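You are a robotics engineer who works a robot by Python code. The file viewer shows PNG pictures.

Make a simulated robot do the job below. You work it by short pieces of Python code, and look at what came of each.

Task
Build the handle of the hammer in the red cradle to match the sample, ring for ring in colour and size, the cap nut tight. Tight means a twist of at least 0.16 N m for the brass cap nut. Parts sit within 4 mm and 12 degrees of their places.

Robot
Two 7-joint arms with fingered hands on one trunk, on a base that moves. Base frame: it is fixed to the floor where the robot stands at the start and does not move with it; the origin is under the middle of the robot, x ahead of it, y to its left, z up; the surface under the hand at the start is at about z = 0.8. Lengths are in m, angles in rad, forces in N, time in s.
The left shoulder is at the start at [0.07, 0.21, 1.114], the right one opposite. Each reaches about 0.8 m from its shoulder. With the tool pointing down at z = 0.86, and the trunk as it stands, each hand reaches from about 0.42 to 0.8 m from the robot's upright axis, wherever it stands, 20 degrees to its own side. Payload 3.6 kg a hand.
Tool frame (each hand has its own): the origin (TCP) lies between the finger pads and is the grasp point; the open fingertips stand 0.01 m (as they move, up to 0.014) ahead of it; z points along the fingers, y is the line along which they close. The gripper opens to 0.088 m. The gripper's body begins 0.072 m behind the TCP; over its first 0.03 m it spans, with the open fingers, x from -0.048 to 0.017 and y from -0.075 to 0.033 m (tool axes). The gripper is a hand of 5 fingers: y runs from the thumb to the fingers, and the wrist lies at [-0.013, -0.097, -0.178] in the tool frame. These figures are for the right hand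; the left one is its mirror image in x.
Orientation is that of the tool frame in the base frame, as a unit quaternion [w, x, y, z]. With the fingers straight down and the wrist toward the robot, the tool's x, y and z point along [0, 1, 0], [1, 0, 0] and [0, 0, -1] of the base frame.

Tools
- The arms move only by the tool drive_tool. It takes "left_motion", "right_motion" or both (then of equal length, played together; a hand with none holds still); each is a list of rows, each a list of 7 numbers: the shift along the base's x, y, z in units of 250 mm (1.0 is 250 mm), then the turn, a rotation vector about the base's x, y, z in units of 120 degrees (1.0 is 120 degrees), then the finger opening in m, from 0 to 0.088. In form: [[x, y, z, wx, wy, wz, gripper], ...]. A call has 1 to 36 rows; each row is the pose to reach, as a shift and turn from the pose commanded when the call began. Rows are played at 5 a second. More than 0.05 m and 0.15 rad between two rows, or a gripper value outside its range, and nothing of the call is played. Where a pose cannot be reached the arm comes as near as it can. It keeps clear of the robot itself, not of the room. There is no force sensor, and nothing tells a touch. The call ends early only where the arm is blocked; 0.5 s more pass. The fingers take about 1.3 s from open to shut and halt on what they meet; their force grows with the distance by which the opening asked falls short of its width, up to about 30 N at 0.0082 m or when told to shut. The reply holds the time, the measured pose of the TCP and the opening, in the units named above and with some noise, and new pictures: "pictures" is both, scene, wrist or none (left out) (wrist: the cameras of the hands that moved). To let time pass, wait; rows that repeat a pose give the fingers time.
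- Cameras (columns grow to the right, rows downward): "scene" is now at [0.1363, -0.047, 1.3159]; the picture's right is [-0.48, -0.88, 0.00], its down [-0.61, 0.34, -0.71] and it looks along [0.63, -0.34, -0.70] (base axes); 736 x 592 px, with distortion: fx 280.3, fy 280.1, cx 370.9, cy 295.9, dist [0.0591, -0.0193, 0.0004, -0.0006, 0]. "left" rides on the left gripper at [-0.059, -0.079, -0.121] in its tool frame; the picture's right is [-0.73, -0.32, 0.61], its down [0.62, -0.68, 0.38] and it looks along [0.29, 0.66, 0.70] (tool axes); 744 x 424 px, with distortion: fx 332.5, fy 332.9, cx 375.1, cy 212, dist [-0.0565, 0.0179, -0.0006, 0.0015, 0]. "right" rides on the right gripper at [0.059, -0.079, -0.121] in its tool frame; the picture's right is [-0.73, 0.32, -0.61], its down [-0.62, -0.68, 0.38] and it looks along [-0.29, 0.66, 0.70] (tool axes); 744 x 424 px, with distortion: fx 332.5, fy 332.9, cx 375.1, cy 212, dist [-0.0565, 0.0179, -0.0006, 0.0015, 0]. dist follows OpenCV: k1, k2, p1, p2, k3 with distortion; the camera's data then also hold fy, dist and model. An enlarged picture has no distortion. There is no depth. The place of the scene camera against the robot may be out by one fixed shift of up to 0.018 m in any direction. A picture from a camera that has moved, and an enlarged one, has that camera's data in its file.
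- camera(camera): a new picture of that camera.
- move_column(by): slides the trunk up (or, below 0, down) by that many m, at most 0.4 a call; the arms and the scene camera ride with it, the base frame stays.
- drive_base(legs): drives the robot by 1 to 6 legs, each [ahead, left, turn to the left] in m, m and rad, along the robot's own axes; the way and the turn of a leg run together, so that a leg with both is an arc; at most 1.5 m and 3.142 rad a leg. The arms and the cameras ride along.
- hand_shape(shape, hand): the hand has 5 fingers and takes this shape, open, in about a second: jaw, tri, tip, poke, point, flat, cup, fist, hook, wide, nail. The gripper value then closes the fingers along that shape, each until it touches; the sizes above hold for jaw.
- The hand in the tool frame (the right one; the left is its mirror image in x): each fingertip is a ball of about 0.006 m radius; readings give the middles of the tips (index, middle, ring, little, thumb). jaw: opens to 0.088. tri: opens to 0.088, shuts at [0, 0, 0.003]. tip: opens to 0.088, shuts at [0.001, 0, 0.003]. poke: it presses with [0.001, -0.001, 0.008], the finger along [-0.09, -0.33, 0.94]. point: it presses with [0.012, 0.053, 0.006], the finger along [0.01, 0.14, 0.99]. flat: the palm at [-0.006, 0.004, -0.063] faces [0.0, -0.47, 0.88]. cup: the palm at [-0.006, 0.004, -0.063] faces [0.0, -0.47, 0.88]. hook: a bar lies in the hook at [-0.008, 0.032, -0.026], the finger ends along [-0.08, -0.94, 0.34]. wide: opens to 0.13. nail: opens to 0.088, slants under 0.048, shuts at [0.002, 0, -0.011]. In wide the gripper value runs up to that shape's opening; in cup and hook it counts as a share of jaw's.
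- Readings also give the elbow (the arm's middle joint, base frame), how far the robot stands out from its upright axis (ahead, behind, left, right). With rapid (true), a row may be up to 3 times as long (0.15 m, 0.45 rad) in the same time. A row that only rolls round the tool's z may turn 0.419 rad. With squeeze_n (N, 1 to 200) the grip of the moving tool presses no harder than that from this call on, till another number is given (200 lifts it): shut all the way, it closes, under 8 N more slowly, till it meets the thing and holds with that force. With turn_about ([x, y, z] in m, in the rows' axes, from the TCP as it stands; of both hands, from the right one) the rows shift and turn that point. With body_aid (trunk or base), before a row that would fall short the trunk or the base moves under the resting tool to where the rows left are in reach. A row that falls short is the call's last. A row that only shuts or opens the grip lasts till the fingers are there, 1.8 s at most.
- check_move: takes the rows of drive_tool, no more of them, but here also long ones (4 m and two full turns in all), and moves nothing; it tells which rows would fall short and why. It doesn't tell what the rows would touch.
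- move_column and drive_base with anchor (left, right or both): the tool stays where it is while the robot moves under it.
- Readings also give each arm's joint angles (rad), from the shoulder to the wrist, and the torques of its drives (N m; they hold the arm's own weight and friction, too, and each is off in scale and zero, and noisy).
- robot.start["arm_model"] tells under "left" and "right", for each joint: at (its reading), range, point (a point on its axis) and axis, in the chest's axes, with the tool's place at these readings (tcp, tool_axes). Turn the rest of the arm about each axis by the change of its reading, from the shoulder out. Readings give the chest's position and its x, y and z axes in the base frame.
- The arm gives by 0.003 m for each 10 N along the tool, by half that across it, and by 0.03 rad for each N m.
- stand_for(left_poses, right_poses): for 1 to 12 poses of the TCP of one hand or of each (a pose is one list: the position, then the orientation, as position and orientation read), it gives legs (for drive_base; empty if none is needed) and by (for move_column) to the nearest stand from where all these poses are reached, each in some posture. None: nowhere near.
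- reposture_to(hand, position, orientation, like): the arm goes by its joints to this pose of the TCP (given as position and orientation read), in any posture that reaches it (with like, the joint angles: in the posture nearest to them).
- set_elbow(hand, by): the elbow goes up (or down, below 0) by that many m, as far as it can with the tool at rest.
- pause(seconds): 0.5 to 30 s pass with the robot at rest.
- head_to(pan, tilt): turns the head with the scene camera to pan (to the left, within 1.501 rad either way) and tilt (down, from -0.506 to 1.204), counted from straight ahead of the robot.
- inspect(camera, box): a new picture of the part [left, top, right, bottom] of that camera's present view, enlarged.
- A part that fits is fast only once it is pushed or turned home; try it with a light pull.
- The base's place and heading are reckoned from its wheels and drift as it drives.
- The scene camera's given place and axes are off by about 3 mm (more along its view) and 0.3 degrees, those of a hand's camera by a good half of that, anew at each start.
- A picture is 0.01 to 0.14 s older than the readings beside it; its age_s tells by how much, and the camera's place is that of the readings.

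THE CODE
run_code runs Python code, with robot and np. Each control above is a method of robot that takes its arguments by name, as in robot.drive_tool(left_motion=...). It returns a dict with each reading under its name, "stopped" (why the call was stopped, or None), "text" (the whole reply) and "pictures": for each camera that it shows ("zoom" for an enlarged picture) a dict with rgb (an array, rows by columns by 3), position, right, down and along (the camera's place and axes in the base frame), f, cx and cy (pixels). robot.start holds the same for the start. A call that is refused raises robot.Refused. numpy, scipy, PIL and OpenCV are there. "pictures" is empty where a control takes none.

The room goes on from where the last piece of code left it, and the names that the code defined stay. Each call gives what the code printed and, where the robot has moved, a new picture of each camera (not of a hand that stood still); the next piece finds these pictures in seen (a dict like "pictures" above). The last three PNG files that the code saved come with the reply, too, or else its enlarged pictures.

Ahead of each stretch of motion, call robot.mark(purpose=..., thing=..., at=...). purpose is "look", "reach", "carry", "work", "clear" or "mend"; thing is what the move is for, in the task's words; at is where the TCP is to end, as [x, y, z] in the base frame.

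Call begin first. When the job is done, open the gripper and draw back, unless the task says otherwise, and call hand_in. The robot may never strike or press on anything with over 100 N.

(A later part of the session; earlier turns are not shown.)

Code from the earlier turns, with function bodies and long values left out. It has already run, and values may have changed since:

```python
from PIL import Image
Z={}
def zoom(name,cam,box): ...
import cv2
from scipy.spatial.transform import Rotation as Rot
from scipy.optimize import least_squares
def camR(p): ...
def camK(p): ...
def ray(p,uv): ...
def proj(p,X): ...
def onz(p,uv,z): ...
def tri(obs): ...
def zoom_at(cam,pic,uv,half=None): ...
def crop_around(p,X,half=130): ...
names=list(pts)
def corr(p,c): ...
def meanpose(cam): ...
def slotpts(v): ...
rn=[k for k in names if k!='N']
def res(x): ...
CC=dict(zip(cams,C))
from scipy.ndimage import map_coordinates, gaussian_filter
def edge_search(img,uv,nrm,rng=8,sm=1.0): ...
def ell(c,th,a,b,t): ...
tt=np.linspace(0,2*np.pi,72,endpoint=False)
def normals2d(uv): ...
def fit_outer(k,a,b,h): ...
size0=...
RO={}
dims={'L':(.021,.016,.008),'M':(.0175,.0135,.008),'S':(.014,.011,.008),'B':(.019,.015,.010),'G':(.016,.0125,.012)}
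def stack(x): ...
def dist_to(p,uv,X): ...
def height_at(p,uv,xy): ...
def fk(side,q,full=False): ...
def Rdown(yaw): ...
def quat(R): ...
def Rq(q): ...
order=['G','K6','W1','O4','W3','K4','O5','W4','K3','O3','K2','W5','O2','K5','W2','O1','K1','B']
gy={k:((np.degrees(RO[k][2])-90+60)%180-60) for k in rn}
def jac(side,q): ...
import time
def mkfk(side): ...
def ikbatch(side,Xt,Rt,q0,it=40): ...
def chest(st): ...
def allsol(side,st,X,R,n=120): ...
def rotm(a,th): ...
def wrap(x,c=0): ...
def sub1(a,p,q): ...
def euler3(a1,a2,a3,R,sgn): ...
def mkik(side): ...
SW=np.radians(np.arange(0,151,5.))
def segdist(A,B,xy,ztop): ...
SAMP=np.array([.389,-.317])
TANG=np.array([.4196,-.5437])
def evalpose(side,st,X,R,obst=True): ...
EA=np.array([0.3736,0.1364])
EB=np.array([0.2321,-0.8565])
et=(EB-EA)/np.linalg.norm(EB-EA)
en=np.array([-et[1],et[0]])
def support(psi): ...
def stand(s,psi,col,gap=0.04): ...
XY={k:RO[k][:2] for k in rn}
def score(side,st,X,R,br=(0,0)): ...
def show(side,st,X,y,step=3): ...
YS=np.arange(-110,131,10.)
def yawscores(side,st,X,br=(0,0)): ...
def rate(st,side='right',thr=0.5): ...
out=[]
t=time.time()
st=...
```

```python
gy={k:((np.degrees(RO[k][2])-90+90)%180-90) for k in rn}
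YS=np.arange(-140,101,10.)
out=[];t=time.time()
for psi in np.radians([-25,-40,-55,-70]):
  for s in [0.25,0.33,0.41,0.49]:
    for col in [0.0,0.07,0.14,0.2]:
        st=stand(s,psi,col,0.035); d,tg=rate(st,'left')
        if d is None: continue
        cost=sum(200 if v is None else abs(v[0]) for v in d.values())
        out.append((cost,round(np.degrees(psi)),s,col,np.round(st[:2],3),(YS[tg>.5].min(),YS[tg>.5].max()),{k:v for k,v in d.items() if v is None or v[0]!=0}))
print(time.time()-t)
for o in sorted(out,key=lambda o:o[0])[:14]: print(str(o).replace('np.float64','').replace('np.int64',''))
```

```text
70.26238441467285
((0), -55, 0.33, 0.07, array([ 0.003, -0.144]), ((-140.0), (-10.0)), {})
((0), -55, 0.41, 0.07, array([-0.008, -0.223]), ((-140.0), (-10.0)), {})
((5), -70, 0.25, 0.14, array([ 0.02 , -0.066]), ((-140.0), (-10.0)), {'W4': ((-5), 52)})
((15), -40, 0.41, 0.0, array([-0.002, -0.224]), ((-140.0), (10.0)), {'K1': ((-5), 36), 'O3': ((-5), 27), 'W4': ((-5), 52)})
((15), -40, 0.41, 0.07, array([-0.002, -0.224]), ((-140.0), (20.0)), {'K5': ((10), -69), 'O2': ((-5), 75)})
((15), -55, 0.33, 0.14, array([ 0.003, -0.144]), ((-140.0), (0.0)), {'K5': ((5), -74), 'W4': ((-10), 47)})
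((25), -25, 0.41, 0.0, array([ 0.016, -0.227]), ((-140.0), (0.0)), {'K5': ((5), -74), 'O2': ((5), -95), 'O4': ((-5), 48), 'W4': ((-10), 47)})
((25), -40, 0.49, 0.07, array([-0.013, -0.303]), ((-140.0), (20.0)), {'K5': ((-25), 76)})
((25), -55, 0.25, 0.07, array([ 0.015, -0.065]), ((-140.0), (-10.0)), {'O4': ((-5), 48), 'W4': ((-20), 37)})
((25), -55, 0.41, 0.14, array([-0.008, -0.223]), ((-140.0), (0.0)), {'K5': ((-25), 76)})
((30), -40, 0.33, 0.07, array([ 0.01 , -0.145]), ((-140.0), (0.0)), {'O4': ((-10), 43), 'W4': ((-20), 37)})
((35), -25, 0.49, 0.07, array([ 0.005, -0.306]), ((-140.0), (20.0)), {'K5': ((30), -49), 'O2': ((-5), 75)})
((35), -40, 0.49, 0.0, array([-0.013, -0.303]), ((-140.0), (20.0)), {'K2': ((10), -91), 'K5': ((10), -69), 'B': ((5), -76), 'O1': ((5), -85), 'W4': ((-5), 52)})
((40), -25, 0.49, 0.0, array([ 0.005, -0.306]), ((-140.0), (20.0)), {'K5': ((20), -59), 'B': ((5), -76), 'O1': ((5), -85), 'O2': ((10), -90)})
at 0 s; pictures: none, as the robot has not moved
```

```python
def feas(st,X,y,side='left',mm=0.08):
    o=evalpose(side,st,np.array(X),Rdown(np.radians(y)))
    if o is None: return None
    m=np.minimum(o['ms'][0],o['mw'][0]); ok=m>mm
    if not ok.any(): return None
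    return int(round(np.degrees(SW[ok].min()))),int(round(np.degrees(SW[ok].max()))),round(o['q4'],2),round(o['cl'][ok].min(),3),round(o['cl'][ok].max(),3),round(m.max(),2)
for s,psi,col in [(.37,-50,.09),(.39,-45,.09),(.37,-55,.12)]:
    st=stand(s,np.radians(psi),col,0.035); print(np.round(st,3))
    print(' tang',[(y,feas(st,[*TANG,1.07],y)) for y in (-8,)],[(y,feas(st,[*TANG,1.03],y)) for y in (10,-8,-50,-98,-140,-170)])
    for k in order:
        ys=[gy[k]]+([gy[k]-180] if gy[k]>45 else [])
        print(' ',k,str([(round(y),feas(st,[*XY[k],.812],y)) for y in ys]).replace('np.float64',''))
p=zoom('dark','scene',[470,470,540,530])
p=zoom('rightside','scene',[560,200,736,440])
```

```text
[-0.001 -0.184 -0.873  0.09 ]
 tang [(-8, (30, 45, np.float64(1.7), np.float64(0.176), np.float64(0.176), np.float64(0.17)))] [(10, (30, 35, np.float64(1.57), np.float64(0.14), np.float64(0.14), np.float64(0.1))), (-8, (35, 45, np.float64(1.71), np.float64(0.14), np.float64(0.14), np.float64(0.2))), (-50, (40, 85, np.float64(1.89), np.float64(0.106), np.float64(0.14), np.float64(0.41))), (-98, (50, 115, np.float64(1.76), np.float64(0.069), np.float64(0.14), np.float64(0.64))), (-140, (55, 105, np.float64(1.42), np.float64(0.099), np.float64(0.14), np.float64(0.45))), (-170, (55, 60, np.float64(1.1), np.float64(0.14), np.float64(0.14), np.float64(0.09)))]
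  G [(46, None), (-134, (50, 100, (1.26), (0.198), (0.203), (0.41)))]
  K6 [(64, None), (-116, (50, 125, (1.47), (0.133), (0.147), (0.7)))]
  W1 [(1, (80, 150, (2.09), (0.18), (0.18), (0.3)))]
  O4 [(53, (40, 65, (0.88), (0.123), (0.127), (0.2))), (-127, None)]
  W3 [(-54, (75, 150, (1.93), (0.199), (0.204), (0.51)))]
  K4 [(26, (50, 150, (1.37), (0.204), (0.245), (0.53)))]
  O5 [(22, (50, 70, (1.58), (0.085), (0.086), (0.21)))]
  W4 [(57, (40, 50, (0.76), (0.084), (0.085), (0.14))), (-123, None)]
  K3 [(10, (70, 135, (1.92), (0.179), (0.179), (0.33)))]
  O3 [(32, (55, 65, (1.7), (0.109), (0.109), (0.17)))]
  K2 [(79, None), (-101, (65, 100, (1.28), (0.254), (0.254), (0.31)))]
  W5 [(-4, (50, 100, (1.63), (0.057), (0.061), (0.34)))]
  O2 [(80, (40, 40, (0.88), (0.145), (0.145), (0.11))), (-100, (60, 120, (0.69), (0.189), (0.203), (0.35)))]
  K5 [(-79, (60, 145, (0.6), (0.191), (0.216), (0.42)))]
  W2 [(83, None), (-97, (55, 120, (1.24), (0.235), (0.247), (0.53)))]
  O1 [(-90, (55, 110, (0.93), (0.241), (0.248), (0.39)))]
  K1 [(41, (20, 100, (1.82), (0.253), (0.254), (0.17)))]
  B [(-81, (55, 115, (0.92), (0.247), (0.253), (0.4)))]
[-0.002 -0.204 -0.785  0.09 ]
 tang [(-8, (25, 45, np.float64(1.7), np.float64(0.176), np.float64(0.176), np.float64(0.22)))] [(10, (30, 35, np.float64(1.57), np.float64(0.14), np.float64(0.14), np.float64(0.14))), (-8, (30, 50, np.float64(1.71), np.float64(0.14), np.float64(0.14), np.float64(0.22))), (-50, (35, 85, np.float64(1.89), np.float64(0.105), np.float64(0.14), np.float64(0.42))), (-98, (45, 115, np.float64(1.75), np.float64(0.067), np.float64(0.14), np.float64(0.67))), (-140, (55, 105, np.float64(1.4), np.float64(0.096), np.float64(0.14), np.float64(0.44))), (-170, (55, 55, np.float64(1.08), np.float64(0.14), np.float64(0.14), np.float64(0.08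)))]
  G [(46, (50, 50, (1.68), (0.045), (0.045), (0.09))), (-134, (50, 100, (1.21), (0.194), (0.199), (0.38)))]
  K6 [(64, None), (-116, (55, 125, (1.43), (0.131), (0.146), (0.67)))]
  W1 [(1, (75, 150, (2.06), (0.18), (0.18), (0.34)))]
  O4 [(53, (40, 65, (0.82), (0.114), (0.118), (0.21))), (-127, None)]
  W3 [(-54, (70, 150, (1.9), (0.199), (0.204), (0.57)))]
  K4 [(26, (50, 150, (1.32), (0.202), (0.245), (0.55)))]
  O5 [(22, (50, 75, (1.55), (0.083), (0.084), (0.23)))]
  W4 [(57, (40, 55, (0.69), (0.073), (0.074), (0.15))), (-123, None)]
  K3 [(10, (60, 140, (1.88), (0.179), (0.179), (0.44)))]
  O3 [(32, (55, 70, (1.67), (0.109), (0.109), (0.19)))]
  K2 [(79, None), (-101, (50, 100, (1.23), (0.256), (0.258), (0.41)))]
  W5 [(-4, (50, 105, (1.61), (0.054), (0.06), (0.36)))]
  O2 [(80, (40, 40, (0.81), (0.135), (0.135), (0.1))), (-100, (60, 115, (0.56), (0.181), (0.19), (0.29)))]
  K5 [(-79, (60, 150, (0.41), (0.182), (0.199), (0.35)))]
  W2 [(83, None), (-97, (55, 120, (1.18), (0.234), (0.246), (0.5)))]
  O1 [(-90, (55, 110, (0.85), (0.239), (0.246), (0.36)))]
  K1 [(41, (75, 100, (1.79), (0.258), (0.258), (0.19)))]
  B [(-81, (55, 110, (0.83), (0.248), (0.253), (0.36)))]
[-0.002 -0.184 -0.96   0.12 ]
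 tang [(-8, (35, 45, np.float64(1.8), np.float64(0.176), np.float64(0.176), np.float64(0.15)))] [(10, (35, 35, np.float64(1.66), np.float64(0.14), np.float64(0.14), np.float64(0.09))), (-8, (40, 50, np.float64(1.8), np.float64(0.14), np.float64(0.14), np.float64(0.16))), (-50, (45, 85, np.float64(1.97), np.float64(0.114), np.float64(0.14), np.float64(0.34))), (-98, (55, 120, np.float64(1.84), np.float64(0.065), np.float64(0.14), np.float64(0.65))), (-140, (55, 110, np.float64(1.51), np.float64(0.099), np.float64(0.14), np.float64(0.5))), (-170, (55, 75, np.float64(1.23), np.float64(0.14), np.float64(0.14), np.float64(0.18)))]
  G [(46, (50, 50, (1.69), (0.046), (0.046), (0.1))), (-134, (50, 100, (1.23), (0.193), (0.2), (0.43)))]
  K6 [(64, None), (-116, (50, 130, (1.45), (0.125), (0.147), (0.72)))]
  W1 [(1, (25, 150, (2.02), (0.179), (0.18), (0.36)))]
  O4 [(53, (40, 70, (0.88), (0.127), (0.129), (0.25))), (-127, None)]
  W3 [(-54, (30, 150, (1.87), (0.195), (0.204), (0.48)))]
  K4 [(26, (45, 150, (1.32), (0.192), (0.242), (0.62)))]
  O5 [(22, (50, 75, (1.56), (0.085), (0.086), (0.27)))]
  W4 [(57, (40, 60, (0.78), (0.091), (0.092), (0.19))), (-123, None)]
  K3 [(10, (70, 150, (1.86), (0.172), (0.179), (0.34)))]
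  O3 [(32, (50, 70, (1.68), (0.109), (0.109), (0.25)))]
  K2 [(79, (55, 55, (1.66), (0.193), (0.193), (0.08))), (-101, (60, 100, (1.19), (0.252), (0.255), (0.3)))]
  W5 [(-4, (50, 120, (1.62), (0.049), (0.061), (0.38)))]
  O2 [(80, (40, 50, (0.87), (0.147), (0.149), (0.16))), (-100, (60, 125, (0.6), (0.175), (0.193), (0.33)))]
  K5 [(-79, (15, 150, (0.42), (0.179), (0.198), (0.37)))]
  W2 [(83, (45, 50, (1.36), (0.163), (0.163), (0.1))), (-97, (55, 120, (1.17), (0.227), (0.244), (0.52)))]
  O1 [(-90, (55, 115, (0.82), (0.231), (0.242), (0.37)))]
  K1 [(41, (10, 130, (1.75), (0.25), (0.256), (0.21)))]
  B [(-81, (15, 115, (0.77), (0.24), (0.249), (0.36)))]
at 0 s; pictures: 069_zoom.png, 070_zoom.png
```

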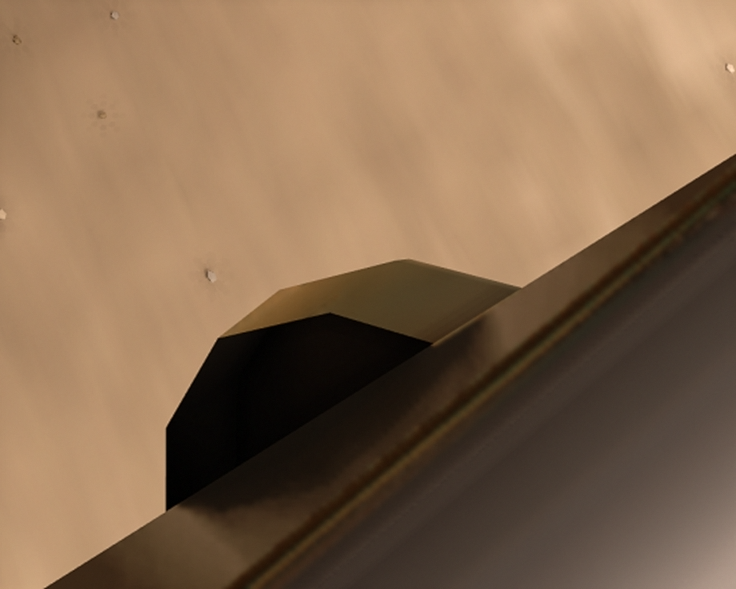

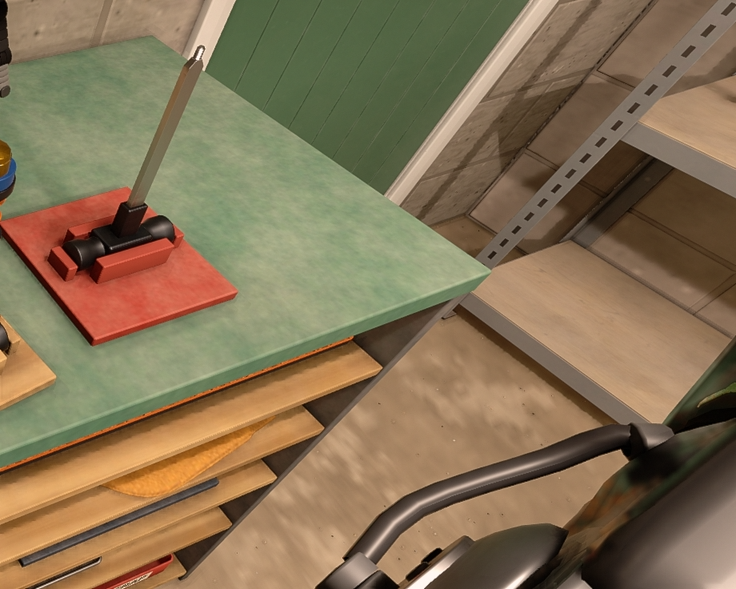

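```python
robot.mark(purpose='look',thing='floor to the right of the robot',at=list(robot.start['left_position']))
r=robot.head_to(pan=-1.45,tilt=0.55)
print(r['text'])
print(onz(corr(Z['rightside'],CC['scene']),[(447,317)],0.0))
```

```text
time_s: 1.6
left_position: [0.5484, 0.0022, 1.1545]
left_orientation: [-0.001, 0.707, 0.708, 0.0]
left_finger_gap: 0.088
left_shape: jaw
left_fingertips: [[-0.0041, 0.0488, 0.002], [0.0091, 0.05, 0.0031], [0.0219, 0.0499, 0.0001], [0.0359, 0.0476, -0.0164], [-0.0001, -0.0499, 0.0015]]
left_joint angles: [2.21, 0.297, -1.728, 1.489, 1.578, -1.412, 1.19]
left_joint torques: [15.36, 0.24, 6.3, -2.31, 0.09, 0.15, -0.39]
left_elbow: [0.3132, 0.274, 1.291]
right_position: [0.4676, -0.3404, 1.0617]
right_orientation: [-0.001, 0.707, 0.707, 0.0]
right_finger_gap: 0.0876
right_shape: jaw
right_fingertips: [[0.0051, 0.0485, 0.0023], [-0.0089, 0.0504, 0.003], [-0.023, 0.0499, -0.0006], [-0.0363, 0.049, -0.0156], [-0.0002, -0.0498, 0.0004]]
right_joint angles: [-0.033, 2.073, 0.175, 2.08, 1.679, -0.902, 0.691]
right_joint torques: [6.78, 9.23, 4.56, -2.58, -0.19, 0.39, -0.04]
right_elbow: [0.1043, -0.4753, 1.2661]
trunk travel left (down, up): [-0.65, 0.29]
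robot x, y, heading: [-0.0004, 0.0014, 0.003]
stands out: [0.613, 0.267, 0.338, 0.556]
chest position: [0.0031, -0.0028, 1.1141]
chest axes: [[1.0, 0.0, -0.0024], [0.0, 1.0, 0.0013], [0.0024, -0.0013, 1.0]]
head pan, tilt: [-1.447, 0.55]
[ 0.3562 -1.886   0.    ]
at 2 s; pictures: scene
```

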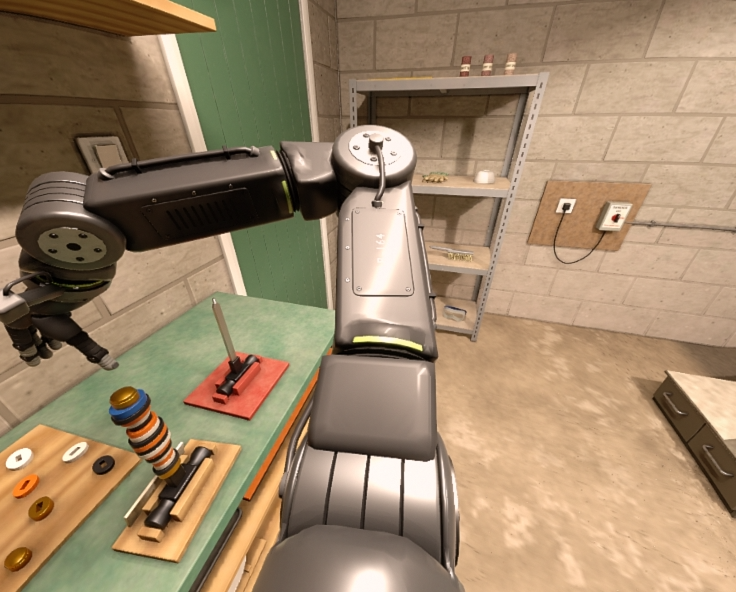

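```python
p=r['pictures']['scene']
WA=np.array([0.8623,0.0686])
def onwall(p,uv,off=0):
    v=ray(p,uv); t=((WA-p['position'][:2])@en+off)/(v[:2]@en); return p['position']+t*v
a=onwall(p,(100,38)); print(a, onz(p,[(215,29),(150,5)],a[2]), onz(p,(655,400),0))
if a[2]>1.4:
    robot.mark(purpose='reach',thing='brass ring',at=[0.586,-0.267,0.83])
    r=robot.move_column(by=0.10); print(r['stopped'],r['left_position'],r['left_elbow'])
    r=robot.drive_base(legs=[[-0.003,-0.195,0.0],[0,0,-0.875]]); print(r['text'])
    r=robot.head_to(pan=0.45,tilt=0.80)
```

```text
[ 0.7326 -0.8416  1.4774] [[ 0.4448 -0.7919  1.4774]
 [ 0.4626 -0.6551  1.4774]] [-1.3728 -1.3701  0.    ]
None [0.5492, 0.0022, 1.2549] [0.3151, 0.2734, 1.3902]
time_s: 7.2
left_position: [0.3494, -0.6161, 1.2565]
left_orientation: [-0.002, 0.94, 0.34, 0.001]
left_finger_gap: 0.088
left_shape: jaw
left_fingertips: [[-0.0041, 0.0488, 0.002], [0.0091, 0.05, 0.0031], [0.0219, 0.0499, 0.0001], [0.0359, 0.0476, -0.0164], [-0.0001, -0.0499, 0.0015]]
left_joint angles: [2.208, 0.297, -1.724, 1.485, 1.576, -1.415, 1.189]
left_joint torques: [15.02, 1.02, 5.95, -2.19, 0.01, 0.27, -0.37]
left_elbow: [0.4078, -0.2636, 1.3915]
right_position: [0.0326, -0.7719, 1.1613]
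right_orientation: [-0.001, 0.94, 0.34, 0.002]
right_finger_gap: 0.0876
right_shape: jaw
right_fingertips: [[0.0051, 0.0485, 0.0023], [-0.0089, 0.0504, 0.003], [-0.023, 0.0499, -0.0006], [-0.0363, 0.049, -0.0156], [-0.0002, -0.0498, 0.0004]]
right_joint angles: [-0.035, 2.075, 0.176, 2.08, 1.679, -0.901, 0.693]
right_joint torques: [5.88, 10.07, 4.75, -2.82, -0.17, 0.43, -0.06]
right_elbow: [-0.303, -0.58, 1.366]
trunk travel left (down, up): [-0.75, 0.19]
robot x, y, heading: [-0.0052, -0.192, -0.871]
stands out: [0.613, 0.267, 0.337, 0.557]
chest position: [-0.0046, -0.1993, 1.2138]
chest axes: [[0.6404, -0.7681, -0.0021], [0.7681, 0.6404, 0.0019], [-0.0001, -0.0029, 1.0]]
head pan, tilt: [-1.449, 0.55]
at 10 s; pictures: scene, right, left
```

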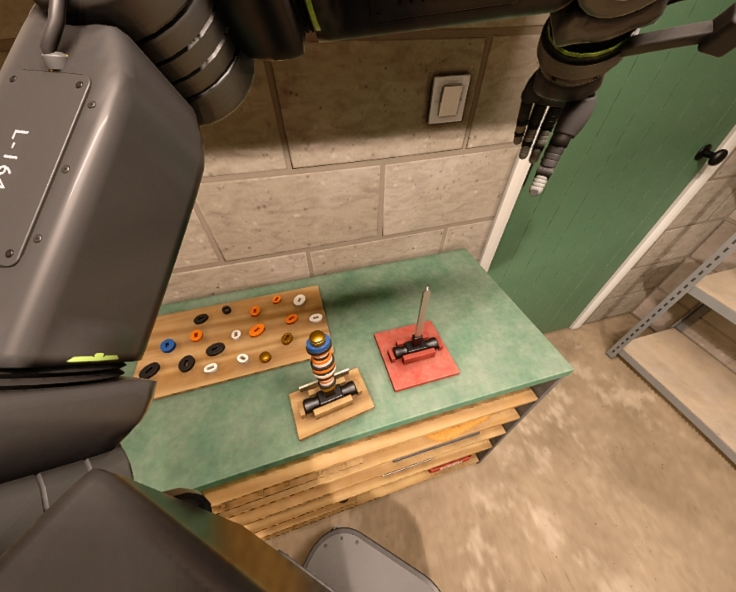

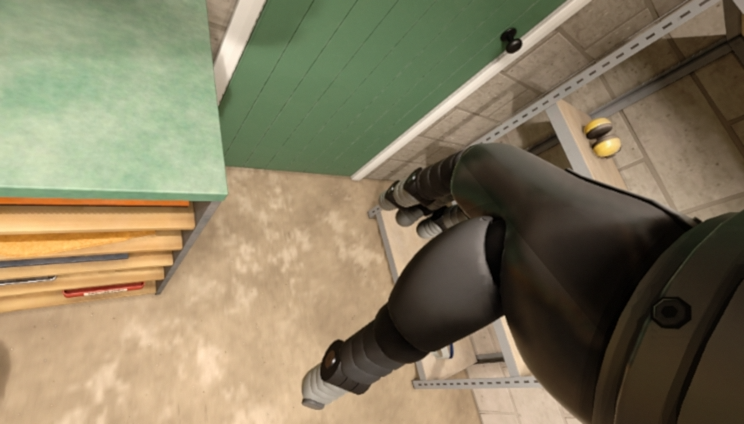

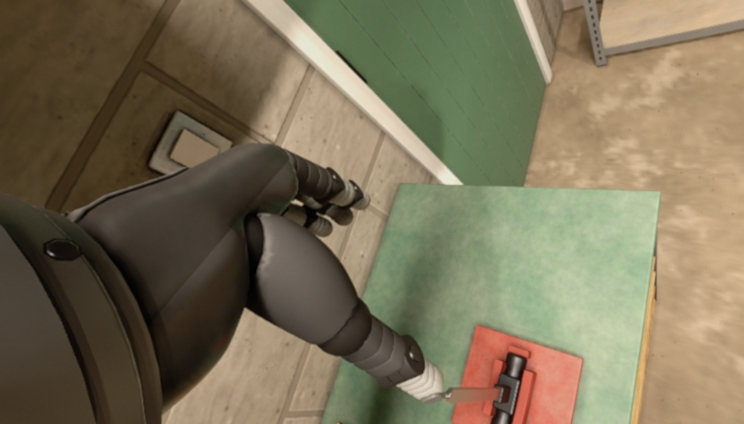

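```python
S1=dict(seen)
print(r['text'])
for k,v in S1.items(): print(k,{a:b for a,b in v.items() if a in('position','right','down','along')})
a=zoom('L_tang','left',[420,350,544,421]); Image.fromarray(a['rgb']).save('a.png')
b=zoom('S_tip','scene',[396,272,456,320]); Image.fromarray(b['rgb']).save('b.png')
c=zoom('S_foot','scene',[386,318,446,366]); Image.fromarray(c['rgb']).save('c.png')
print(proj(corr(b,CC['scene']),[*TANG,1.0334]),proj(corr(a,CC['left']),[[*TANG,1.0334],[*TANG,.8753]]),proj(corr(c,CC['scene']),[*TANG,.8753]))
```

```text
time_s: 9.5
left_position: [0.3502, -0.6155, 1.2554]
left_orientation: [-0.002, 0.94, 0.342, 0.001]
left_finger_gap: 0.088
left_shape: jaw
left_fingertips: [[-0.0041, 0.0488, 0.002], [0.0091, 0.05, 0.0031], [0.0219, 0.0499, 0.0001], [0.0359, 0.0476, -0.0164], [-0.0001, -0.0499, 0.0015]]
left_joint angles: [2.208, 0.297, -1.724, 1.485, 1.576, -1.415, 1.189]
left_joint torques: [15.35, 0.99, 6.06, -2.01, 0.03, 0.22, -0.33]
left_elbow: [0.4099, -0.263, 1.3901]
right_position: [0.0323, -0.7735, 1.1606]
right_orientation: [-0.001, 0.94, 0.341, 0.0]
right_finger_gap: 0.0876
right_shape: jaw
right_fingertips: [[0.0051, 0.0485, 0.0023], [-0.0089, 0.0504, 0.003], [-0.023, 0.0499, -0.0006], [-0.0363, 0.049, -0.0156], [-0.0002, -0.0498, 0.0004]]
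right_joint angles: [-0.033, 2.073, 0.175, 2.079, 1.679, -0.902, 0.691]
right_joint torques: [6.56, 9.7, 4.62, -2.62, -0.2, 0.41, -0.03]
right_elbow: [-0.3052, -0.5826, 1.3637]
trunk travel left (down, up): [-0.75, 0.19]
robot x, y, heading: [-0.0052, -0.192, -0.869]
stands out: [0.613, 0.267, 0.337, 0.556]
chest position: [-0.0032, -0.1984, 1.2132]
chest axes: [[0.6413, -0.7673, -0.0024], [0.7673, 0.6413, 0.0012], [0.0006, -0.0026, 1.0]]
head pan, tilt: [0.45, 0.801]
scene {'position': array([ 0.1137, -0.2757,  1.4131]), 'right': array([-0.412 , -0.9112, -0.0021]), 'down': array([-0.6546,  0.2976, -0.6949]), 'along': array([ 0.6339, -0.2849, -0.7191])}
right {'position': array([ 0.0279, -0.6752,  1.2841]), 'right': array([-0.3483, -0.7153,  0.6058]), 'down': array([-0.9161,  0.1226, -0.3819]), 'along': array([ 0.1989, -0.6879, -0.698 ])}
left {'position': array([ 0.2543, -0.5918,  1.3762]), 'right': array([-0.7644, -0.2156, -0.6076]), 'down': array([ 0.0416,  0.924 , -0.3801]), 'along': array([ 0.6434, -0.3158, -0.6973])}
[408.1718 157.5145] [[172.2518 241.4666]
 [472.7792 236.9216]] [404.1188 206.3916]
at 10 s; pictures: a.png, b.png, c.png
```

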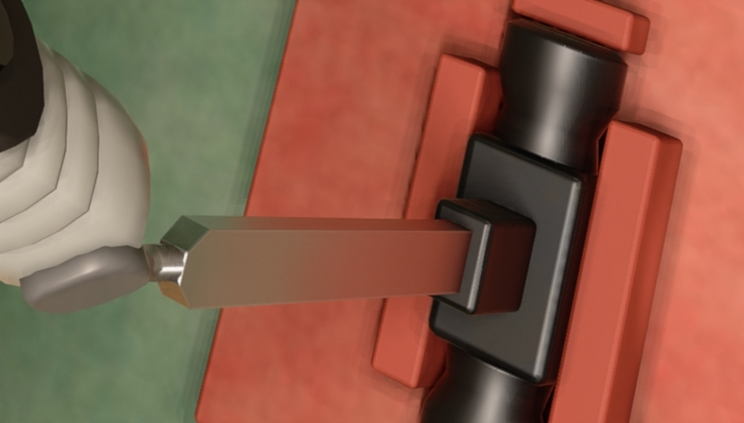

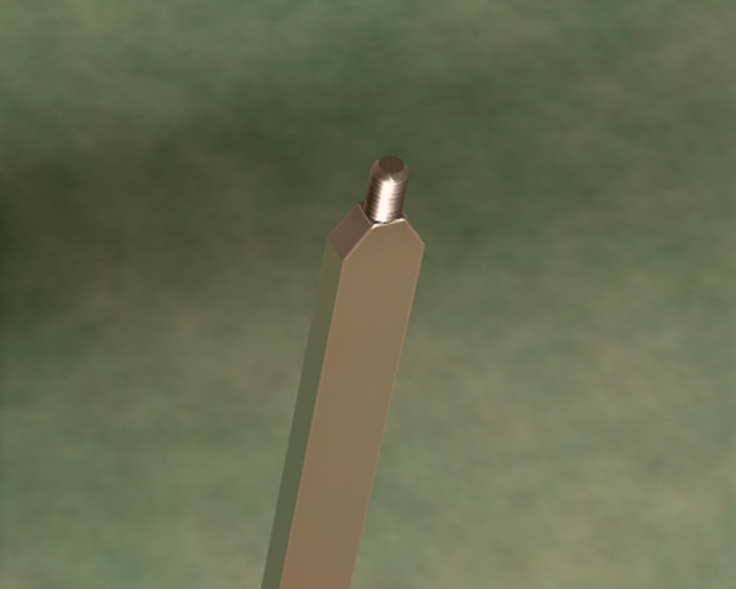

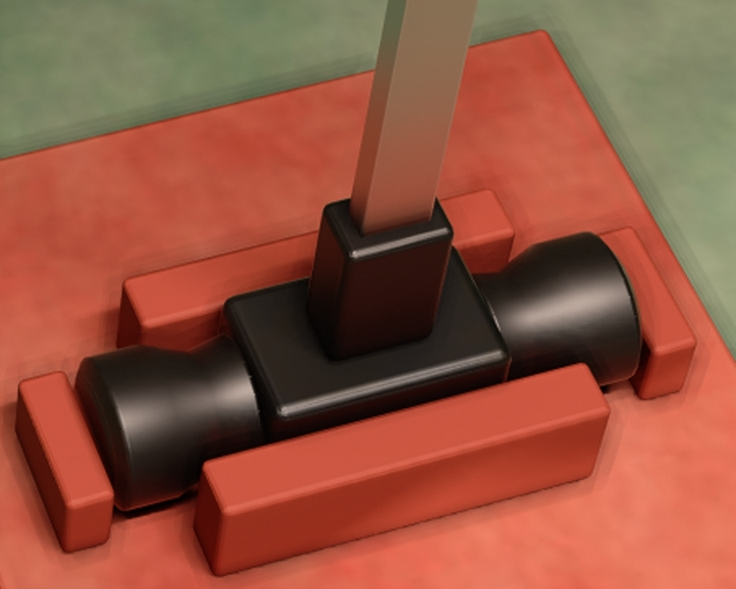

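```python
def yaw_of(R): return np.arctan2(R[1,1],R[0,1])
LAST=r
CMD={'left':[np.array(r['left_position']),Rq(r['left_orientation'])],'right':[np.array(r['right_position']),Rq(r['right_orientation'])]}
GRIP={'left':0.088,'right':0.088}
def rows_of(side,poses,base=None):
    X0,R0=base or CMD[side]
    return [[*map(float,(np.array(X)-X0)/.25),*map(float,Rot.from_matrix(R@R0.T).as_rotvec()/np.radians(120)),float(g)] for X,R,g in poses]
def bez(Ps,t):
    from math import comb
    Ps=np.array(Ps,float); n=len(Ps)-1
    return sum(comb(n,i)*(t**i*(1-t)**(n-i))[:,None]*Ps[i] for i in range(n+1))
def smooth(u): u=np.clip(u,0,1); return u*u*(3-2*u)
def path(Ps,y0,y1,g0,g1,vmax=0.045,wmax=0.14,acc=0.3,ywin=(0,1),gwin=(0,1),tilt0=None,tilt1=None,nmin=3):
    t=np.linspace(0,1,400); Xs=bez(Ps,t)
    s=np.r_[0,np.cumsum(np.linalg.norm(np.diff(Xs,axis=0),axis=1))]; u=s/max(s[-1],1e-9) if s[-1]>1e-6 else t
    uy=np.clip((u-ywin[0])/(ywin[1]-ywin[0]),0,1); uy=0.5*uy+0.5*smooth(uy)
    ys=y0+(y1-y0)*uy; gs=g0+(g1-g0)*np.clip((u-gwin[0])/(gwin[1]-gwin[0]),0,1)
    c=np.r_[0,np.cumsum(np.maximum(np.diff(s)/vmax,np.abs(np.diff(ys))/wmax)+1e-9)]; L=c[-1]
    # trapezoid in units of full-speed rows
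    ta=1/acc
    T=L+ta if L>ta else 2*np.sqrt(L*ta); n=max(int(np.ceil(T)),nmin); tk=np.arange(1,n+1)*T/n; tb=min(ta,T/2); v=tb/ta
    ck=np.where(tk<tb,tk**2/(2*ta),np.where(tk>T-tb,L-(T-tk)**2/(2*ta),tb*tb/(2*ta)+v*(tk-tb)))
    out=[]
    for cc in ck:
        f=lambda a:np.interp(cc,c,a)
        R=Rdown(f(ys)); w=f(u)
        tl=(np.zeros(3) if tilt0 is None else np.array(tilt0))*(1-w)+(np.zeros(3) if tilt1 is None else np.array(tilt1))*w
        out.append((np.array([f(Xs[:,i]) for i in range(3)]),R@Rot.from_rotvec(tl).as_matrix(),f(gs)))
    return out
HP=np.array([[x,y,z,0.0] for x in(-.02,.014,.048) for y in(-.057,0,.062) for z in(.014,-.04,-.09)]+[[.01,-.03,-.09,.045],[.012,-.064,-.134,.045],[.013,-.097,-.178,.045],[-.059,-.079,-.121,.03]])
def clear(poses):
    best=[9,9]
    for X,R,g in poses:
        Pw=X+HP[:,:3]@R.T
        for i,(xy,zt,rad) in enumerate([(SAMP,1.04,.021),(TANG,1.034,.01)]):
            d=np.sqrt(np.maximum(np.linalg.norm(Pw[:,:2]-xy,axis=1)-rad,0)**2+np.maximum(Pw[:,2]-zt,0)**2)-HP[:,3]
            best[i]=min(best[i],d.min())
    return np.round(best,3)
def brief(r,side='left'):
    R=Rq(r[side+'_orientation'])
    print('t',r['time_s'],'stop',r['stopped'],'pos',r[side+'_position'],'err mm',((np.array(r[side+'_position'])-CMD[side][0])*1000).round(1),'rot err',Rot.from_matrix(R@CMD[side][1].T).as_rotvec().round(4),'yaw %.1f'%np.degrees(yaw_of(R)),'gap',r[side+'_finger_gap'])
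    print('   q',r[side+'_joint angles'],'elbow',r[side+'_elbow'],'chest',r['chest position'])
def go(poses,side='left',**kw):
    global LAST
    assert len(poses)<=36,len(poses)
    r=robot.drive_tool(**{side+'_motion':rows_of(side,poses)},**kw); LAST=r
    CMD[side]=[np.array(poses[-1][0]),poses[-1][1]]; GRIP[side]=poses[-1][2]
    brief(r,side)
    if r['stopped'] or 'short' in r['text']: print(r['text'])
    return r
def chk(poses,side='left'):
    r=robot.check_move(**{side+'_motion':rows_of(side,poses)}); return r['text'].split('\n')[0]
X0=CMD['left'][0]; y0=yaw_of(CMD['left'][1]); Xh=np.r_[XY['G'],0.885]
pG=path([X0,X0+[.12,.15,-.05],Xh+[0,0,.2],Xh],y0,np.radians(-134),.088,.040,ywin=(0,.9))
print(len(pG),clear(pG),chk(pG))
# whole first cycle, coarse
cyc=pG[3::3]+[pG[-1],(np.r_[XY['G'],.815],pG[-1][1],.04)]
pT=path([np.r_[XY['G'],.83],np.r_[XY['G'],1.08],np.r_[TANG+[.04,.05],1.14],np.r_[TANG,1.065]],np.radians(-134),np.radians(-7.9),.02,.02,ywin=(0,.95))
print(len(pT),clear(pT))
cyc+=pT[1::2]+[pT[-1],(np.r_[TANG,1.0],pT[-1][1],.02)]
print(len(cyc),chk(cyc))
```

```text
17 [0.105 0.128] every row is in reach
20 [0.067 0.017]
19 every row is in reach
at 10 s; pictures: scene
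```

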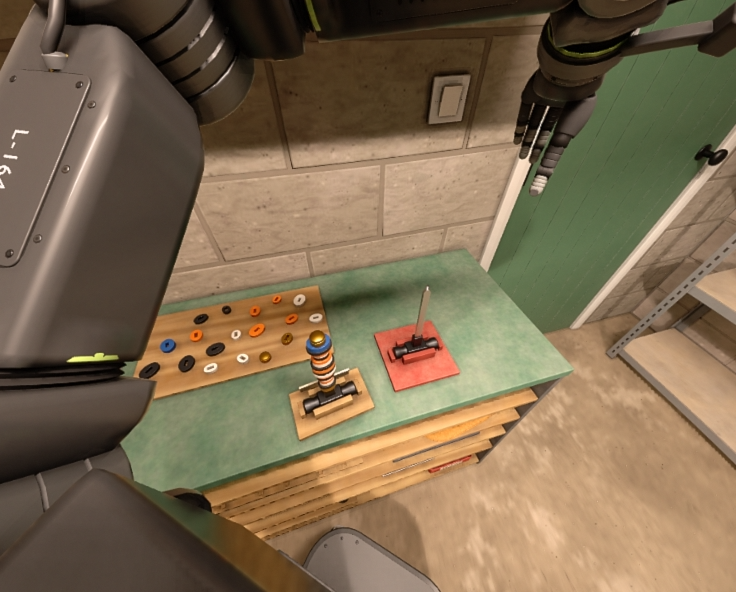

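```python
def zoom_pt(cam,X,c=None,pic=None,k=6):
    pic=pic or robot.camera(camera=cam)['pictures'][cam]
    H,W=pic['rgb'].shape[:2]
    uv=proj(corr(pic,c) if c is not None else pic,X)
    return zoom_at(cam,pic,uv,(W/2/k,H/2/k))
RZ1={k:zoom_pt('scene',np.r_[XY[k],.812],CC['scene'],S1['scene'],10) for k in names}
robot.mark(purpose='reach',thing='brass ring',at=[*map(float,XY['G']),0.818])
r=robot.hand_shape(shape='tri',hand='left'); print(r['left_fingertips'],r['left_finger_gap'])
r=go(pG); print(r['left_fingertips'])
```

```text
[[-0.0073, 0.0487, 0.0015], [0.0066, 0.0501, 0.0027], [0.0209, -0.0056, -0.0429], [0.0312, -0.0069, -0.0471], [-0.0001, -0.0499, 0.0015]] 0.0865
t 15.1 stop None pos [0.5849, -0.2637, 0.8875] err mm [-0.9  3.   2.5] rot err [ 0.0034  0.003  -0.0027] yaw -134.2 gap 0.0402
   q [1.52, 1.318, -2.012, 1.426, 2.37, -1.072, -1.731] elbow [0.4905, -0.006, 1.1987] chest [-0.0025, -0.1969, 1.2156]
[[-0.0073, 0.0255, 0.0041], [0.0071, 0.0258, 0.0029], [0.0214, -0.0064, -0.0462], [0.0305, -0.0068, -0.0517], [-0.0001, -0.0275, 0.0023]]
at 15 s; pictures: scene, left, 099_zoom.png, 100_zoom.png, 101_zoom.png
```

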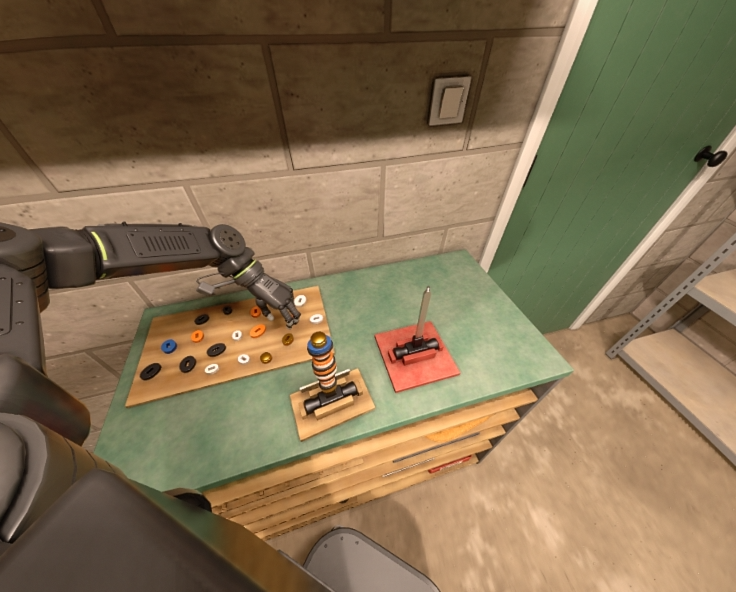

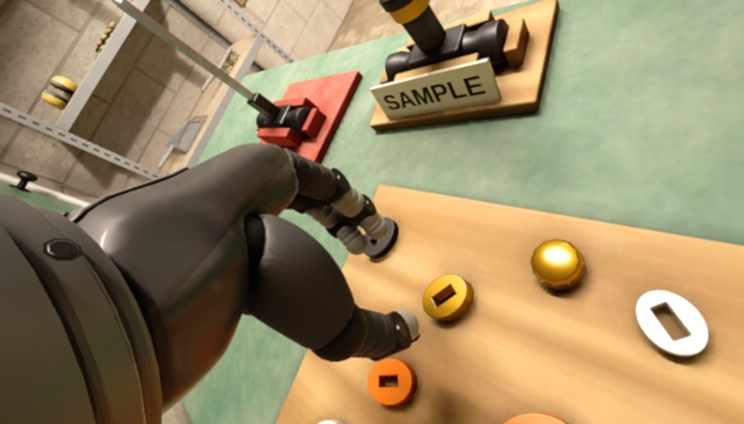

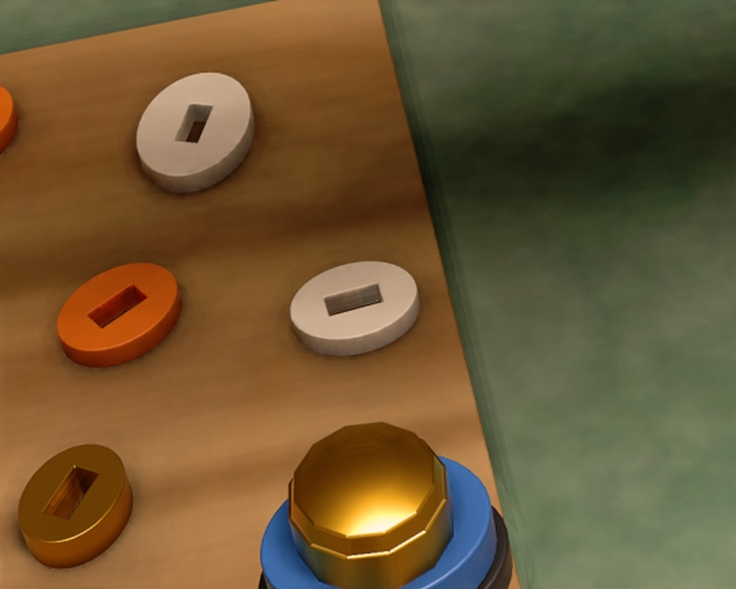

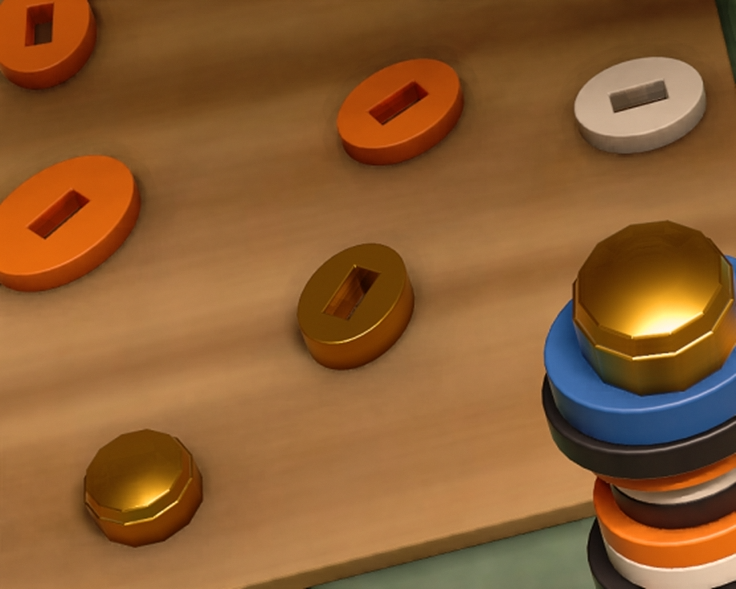

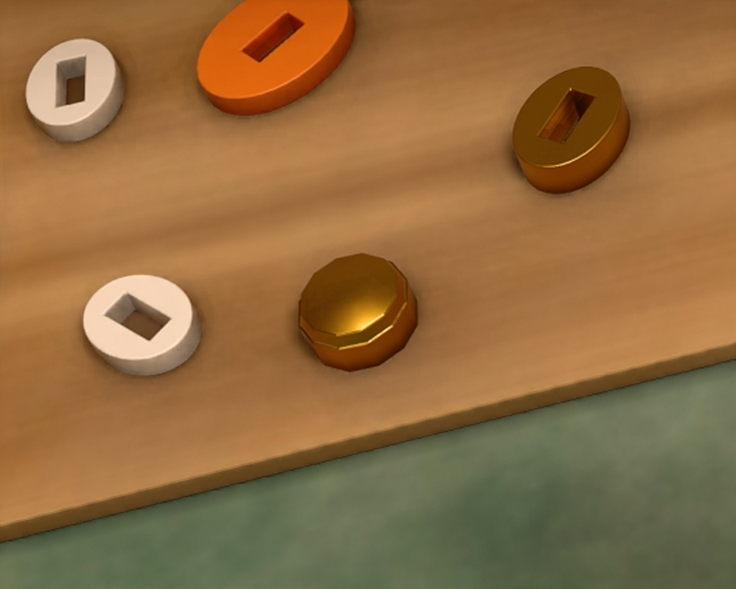

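```python
rr=robot.camera(camera='left'); print(rr.keys()); pL=rr['pictures']['left']
print({a:b for a,b in pL.items() if a!='rgb'})
if 'left_position' in rr: brief(rr)
H1={}
H1['G']=zoom_at('left',pL,(447,298),(62,35.5)); H1['W3']=zoom_at('left',pL,(672,322),(72,41)); H1['O5']=zoom_at('left',pL,(391,383),(62,35.5)); H1['N']=zoom_at('left',pL,(558,265),(62,35.5))
H1['tang']=zoom_at('left',pL,(262,103),(62,35.5)); H1['tips']=zoom_at('left',pL,(385,280),(150,86))
Image.fromarray(np.vstack([np.hstack([H1['G']['rgb'],H1['W3']['rgb']]),np.hstack([H1['O5']['rgb'],H1['N']['rgb']]),np.hstack([H1['tang']['rgb'],H1['tips']['rgb']])])).save('a.png')
```

```text
dict_keys(['stopped', 'text', 'taken', 'pictures'])
{'position': array([ 0.5982, -0.1669,  1.0083]), 'right': array([-0.2975,  0.7386, -0.6049]), 'down': array([ 0.9214,  0.0564, -0.3844]), 'along': array([-0.2497, -0.6717, -0.6975]), 'f': 332.5, 'cx': 375.1, 'cy': 212.0, 'fy': 332.9, 'dist': array([-0.0565,  0.0179, -0.0006,  0.0015,  0.    ]), 'model': 'radial', 'age_s': 0.039}
at 15 s; pictures: a.png
```

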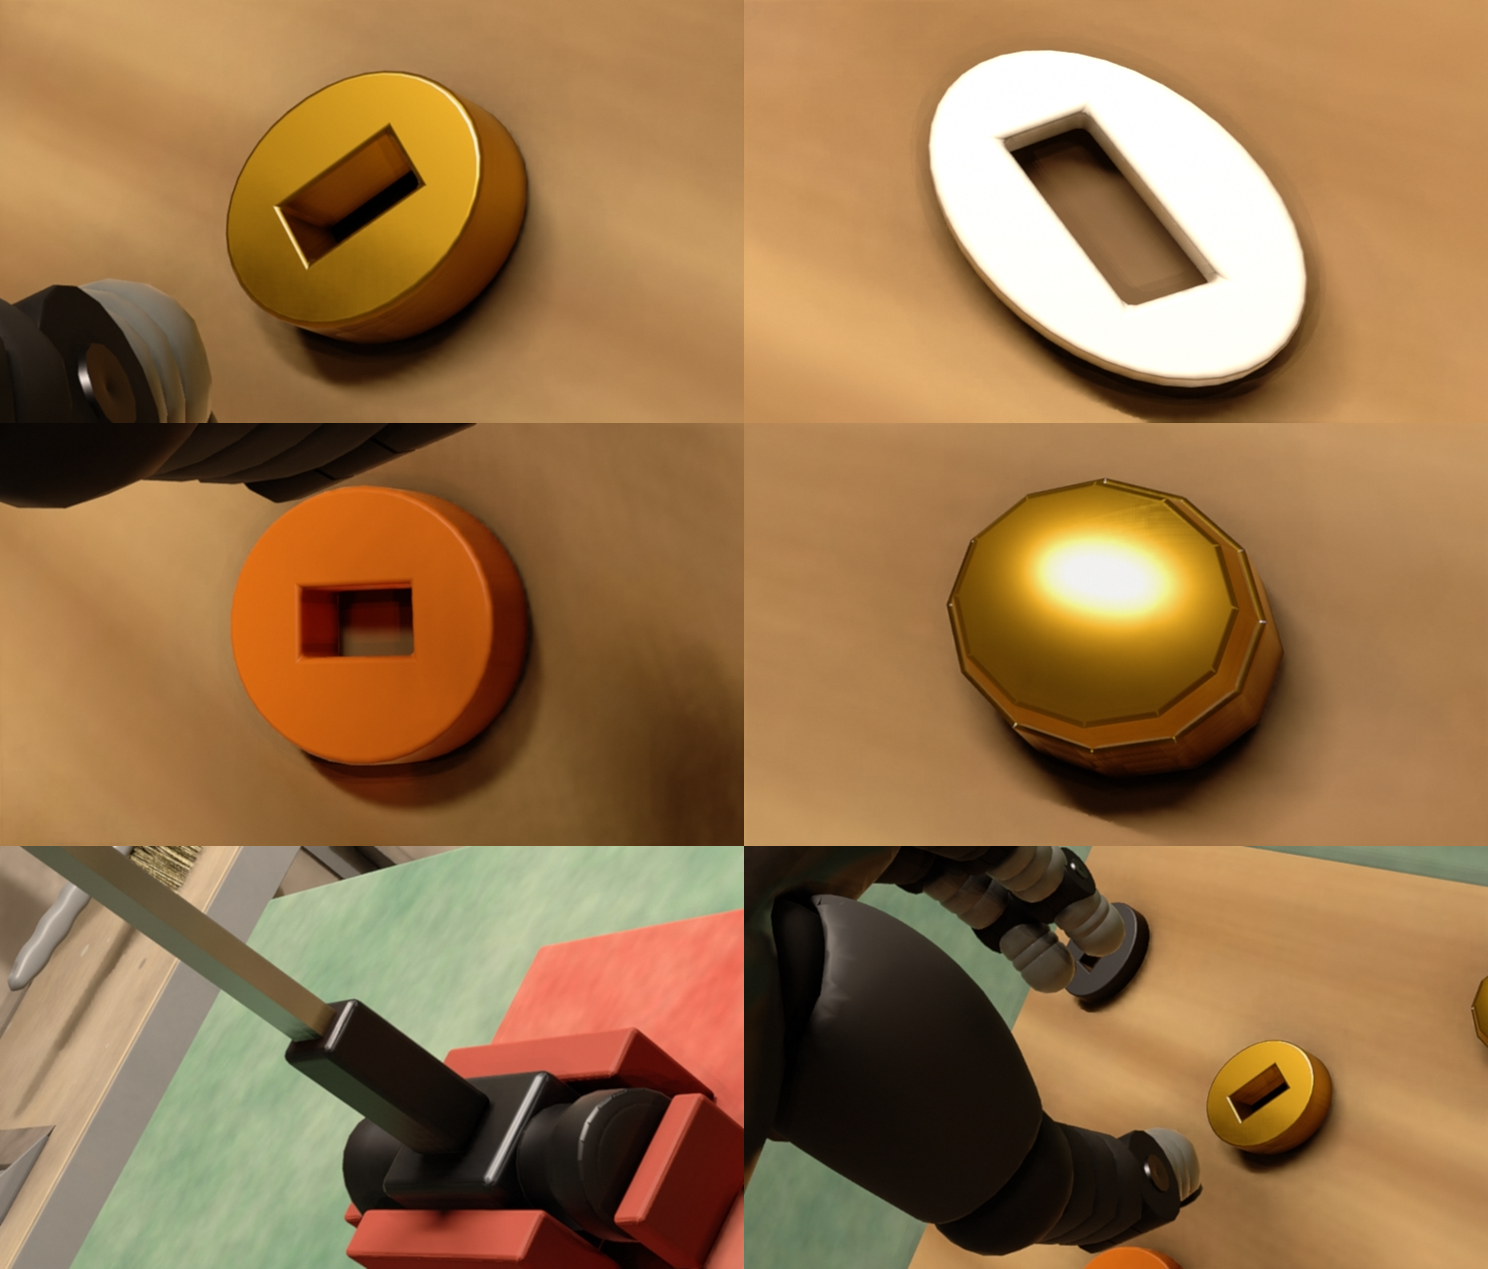

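```python
kind={k:size0[k] for k in rn}; kind['B']='B'; kind['G']='G'
SL,SWD=.0153,.0073
def ring_model(k):
    a,b,h=dims[kind[k]]
    X,N=ell([0,0,0],0,a,b,tt); T=np.c_[-N[:,1],N[:,0],0*tt]
    s=np.linspace(-.8,.8,9); s2=np.linspace(-.6,.6,5); P=[];Tt=[];Nn=[]
    for sg in(1,-1):
        P+=[[u*SL/2,sg*SWD/2,0] for u in s]; Tt+=[[1,0,0]]*len(s); Nn+=[[0,-sg,0]]*len(s)
        P+=[[sg*SL/2,u*SWD/2,0] for u in s2]; Tt+=[[0,1,0]]*len(s2); Nn+=[[-sg,0,0]]*len(s2)
    return dict(P=np.r_[X,X-[0,0,h],P],T=np.r_[T,T,Tt],N=np.r_[N,N,Nn],typ=np.r_[[0]*len(tt),[1]*len(tt),[2]*len(P)])
def pose_of(x): return np.array(x[:3]),Rot.from_rotvec([x[4],x[5],0]).as_matrix()@Rot.from_rotvec([0,0,x[3]]).as_matrix()
def fit_ring(k,views,x0,sig,rngs=(14,8,5,3),masks=None,draw=None,wb=0.4):
    m=ring_model(k); x=np.array(x0,float); x0=x.copy(); sig=np.array(sig,float)
    imgs=[gaussian_filter(np.sqrt(p['rgb'].astype(float))*16,(1,1,0)) for p in views]
    def mod(x,p):
        c,R=pose_of(x); Pw=m['P']@R.T+c; uv=proj(p,Pw); d=proj(p,Pw+1e-4*m['T']@R.T)-uv; n=np.c_[d[:,1],-d[:,0]]; n/=np.linalg.norm(n,axis=1)[:,None]
        v=p['position']-Pw; f=np.sum((m['N']@R.T)*v,1)/np.linalg.norm(v,axis=1); return uv,n,f
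    for rg in rngs:
        T=[]
        for i,(p,img) in enumerate(zip(views,imgs)):
            uv,n,f=mod(x,p); e,g=edge_search(img,uv,n,rg)
            w=np.where(m['typ']==0,np.where(f<0,1,.35),np.where(m['typ']==1,wb*(f>0.1),0.7))*(g>1.5)
            if masks is not None and masks[i] is not None: w=w*masks[i](uv)
            T.append((p,e,n,w))
        def rf(x): return np.concatenate([np.sum((mod(x,p)[0]-e)*n,1)*w for p,e,n,w in T]+[(x-x0)/sig*0.999])
        s=least_squares(rf,x,loss='cauchy',f_scale=max(1.0,rg/4),x_scale=[1e-3]*3+[.05]*3); x=s.x
    rs=[np.abs(np.sum((mod(x,p)[0]-e)*n,1))[w>0] for p,e,n,w in T]
    if draw is not None:
        for p,e,n,w in T:
            im=p['rgb'].copy(); uv,_,f=mod(x,p)
            for u,ww in zip(uv,w):
                if ww>0: cv2.circle(im,tuple(int(round(t*16)) for t in u),20,(0,255,255),-1,cv2.LINE_AA,4)
            draw.append(im)
    return x,[round(float(np.median(a)),2) for a in rs]
def ztop(k,zb): return zb+dims[kind[k]][2]
def fit_board(k,p,uv=None,zb=.8044,draw=None,c0=None,th=None):
    c=np.r_[XY[k],ztop(k,zb)] if uv is None else onz(p,uv,ztop(k,zb))
    if c0 is not None: c=c0
    return fit_ring(k,[p],[*c,RO[k][2] if th is None else th,0,0],[.01,.01,.01,.2,.002,.002],draw=draw)
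dr=[]; OBS2={}
for k,uv in [('G',(349,196)),('W3',(365.5,207)),('O5',(356,197))]:
    x,e=fit_board(k,H1[k],uv,draw=dr); print(k,x[:3],np.degrees(x[3]-RO[k][2]).round(1),e,'old',XY[k],ztop(k,.8044)); OBS2[k,'L1']=(H1[k],proj(H1[k],x[:3]),x)
# scene
pg=corr(RZ1['G'],CC['scene']); d0=onz(pg,(351,293),ztop('G',.8044))[:2]-XY['G']; print(d0)
for k in rn:
    p=corr(RZ1[k],CC['scene']); x,e=fit_board(k,p,c0=np.r_[XY[k]+d0,ztop(k,.8044)],draw=dr if k in('K1','K4','W1') else None)
    uv=proj(p,x[:3]); OBS2[k,'S1']=(RZ1[k],uv,x); print(k,((onz(p,uv,ztop(k,.8044))[:2]-XY[k])*1000).round(1),np.degrees(x[3]-RO[k][2]).round(1),e)
Image.fromarray(np.hstack(dr[:3])).save('a.png'); Image.fromarray(np.hstack(dr[3:])).save('b.png')
```

```text
G [ 0.582  -0.2718  0.8171] 0.0 [0.42] old [ 0.5858 -0.2667] 0.8164
W3 [ 0.5689 -0.1634  0.8149] 1.1 [0.26] old [ 0.5733 -0.1594] 0.8124
O5 [ 0.6432 -0.2961  0.8146] 0.6 [0.55] old [ 0.6468 -0.2922] 0.8124
[-0.0015  0.0035]
K1 [-3.2  3. ] 0.4 [0.53]
K2 [-2.6  3.3] -0.3 [0.28]
K3 [-2.4  3.4] 0.7 [0.49]
K4 [-2.5  3.9] 0.7 [0.5]
K5 [-2.7  3.8] -0.6 [0.49]
K6 [-2.6  2.9] 5.5 [0.87]
B [-3.   3.3] -0.5 [0.28]
O1 [-2.9  3.6] 0.1 [0.26]
O2 [-2.2  3.9] -0.3 [0.26]
O3 [-2.1  3.5] 0.3 [0.25]
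O4 [-1.8  4. ] -0.4 [0.25]
O5 [-1.7  3.6] 0.7 [0.26]
W1 [-2.7  3.1] 0.1 [0.51]
W2 [-2.1  3.6] -0.2 [0.49]
W3 [-2.   3.3] 0.8 [0.47]
W4 [-1.5  3.8] 0.3 [0.45]
W5 [-1.1  3.4] -0.7 [0.46]
G [-1.3  3.4] -0.1 [0.34]
at 15 s; pictures: none, as the robot has not moved
```

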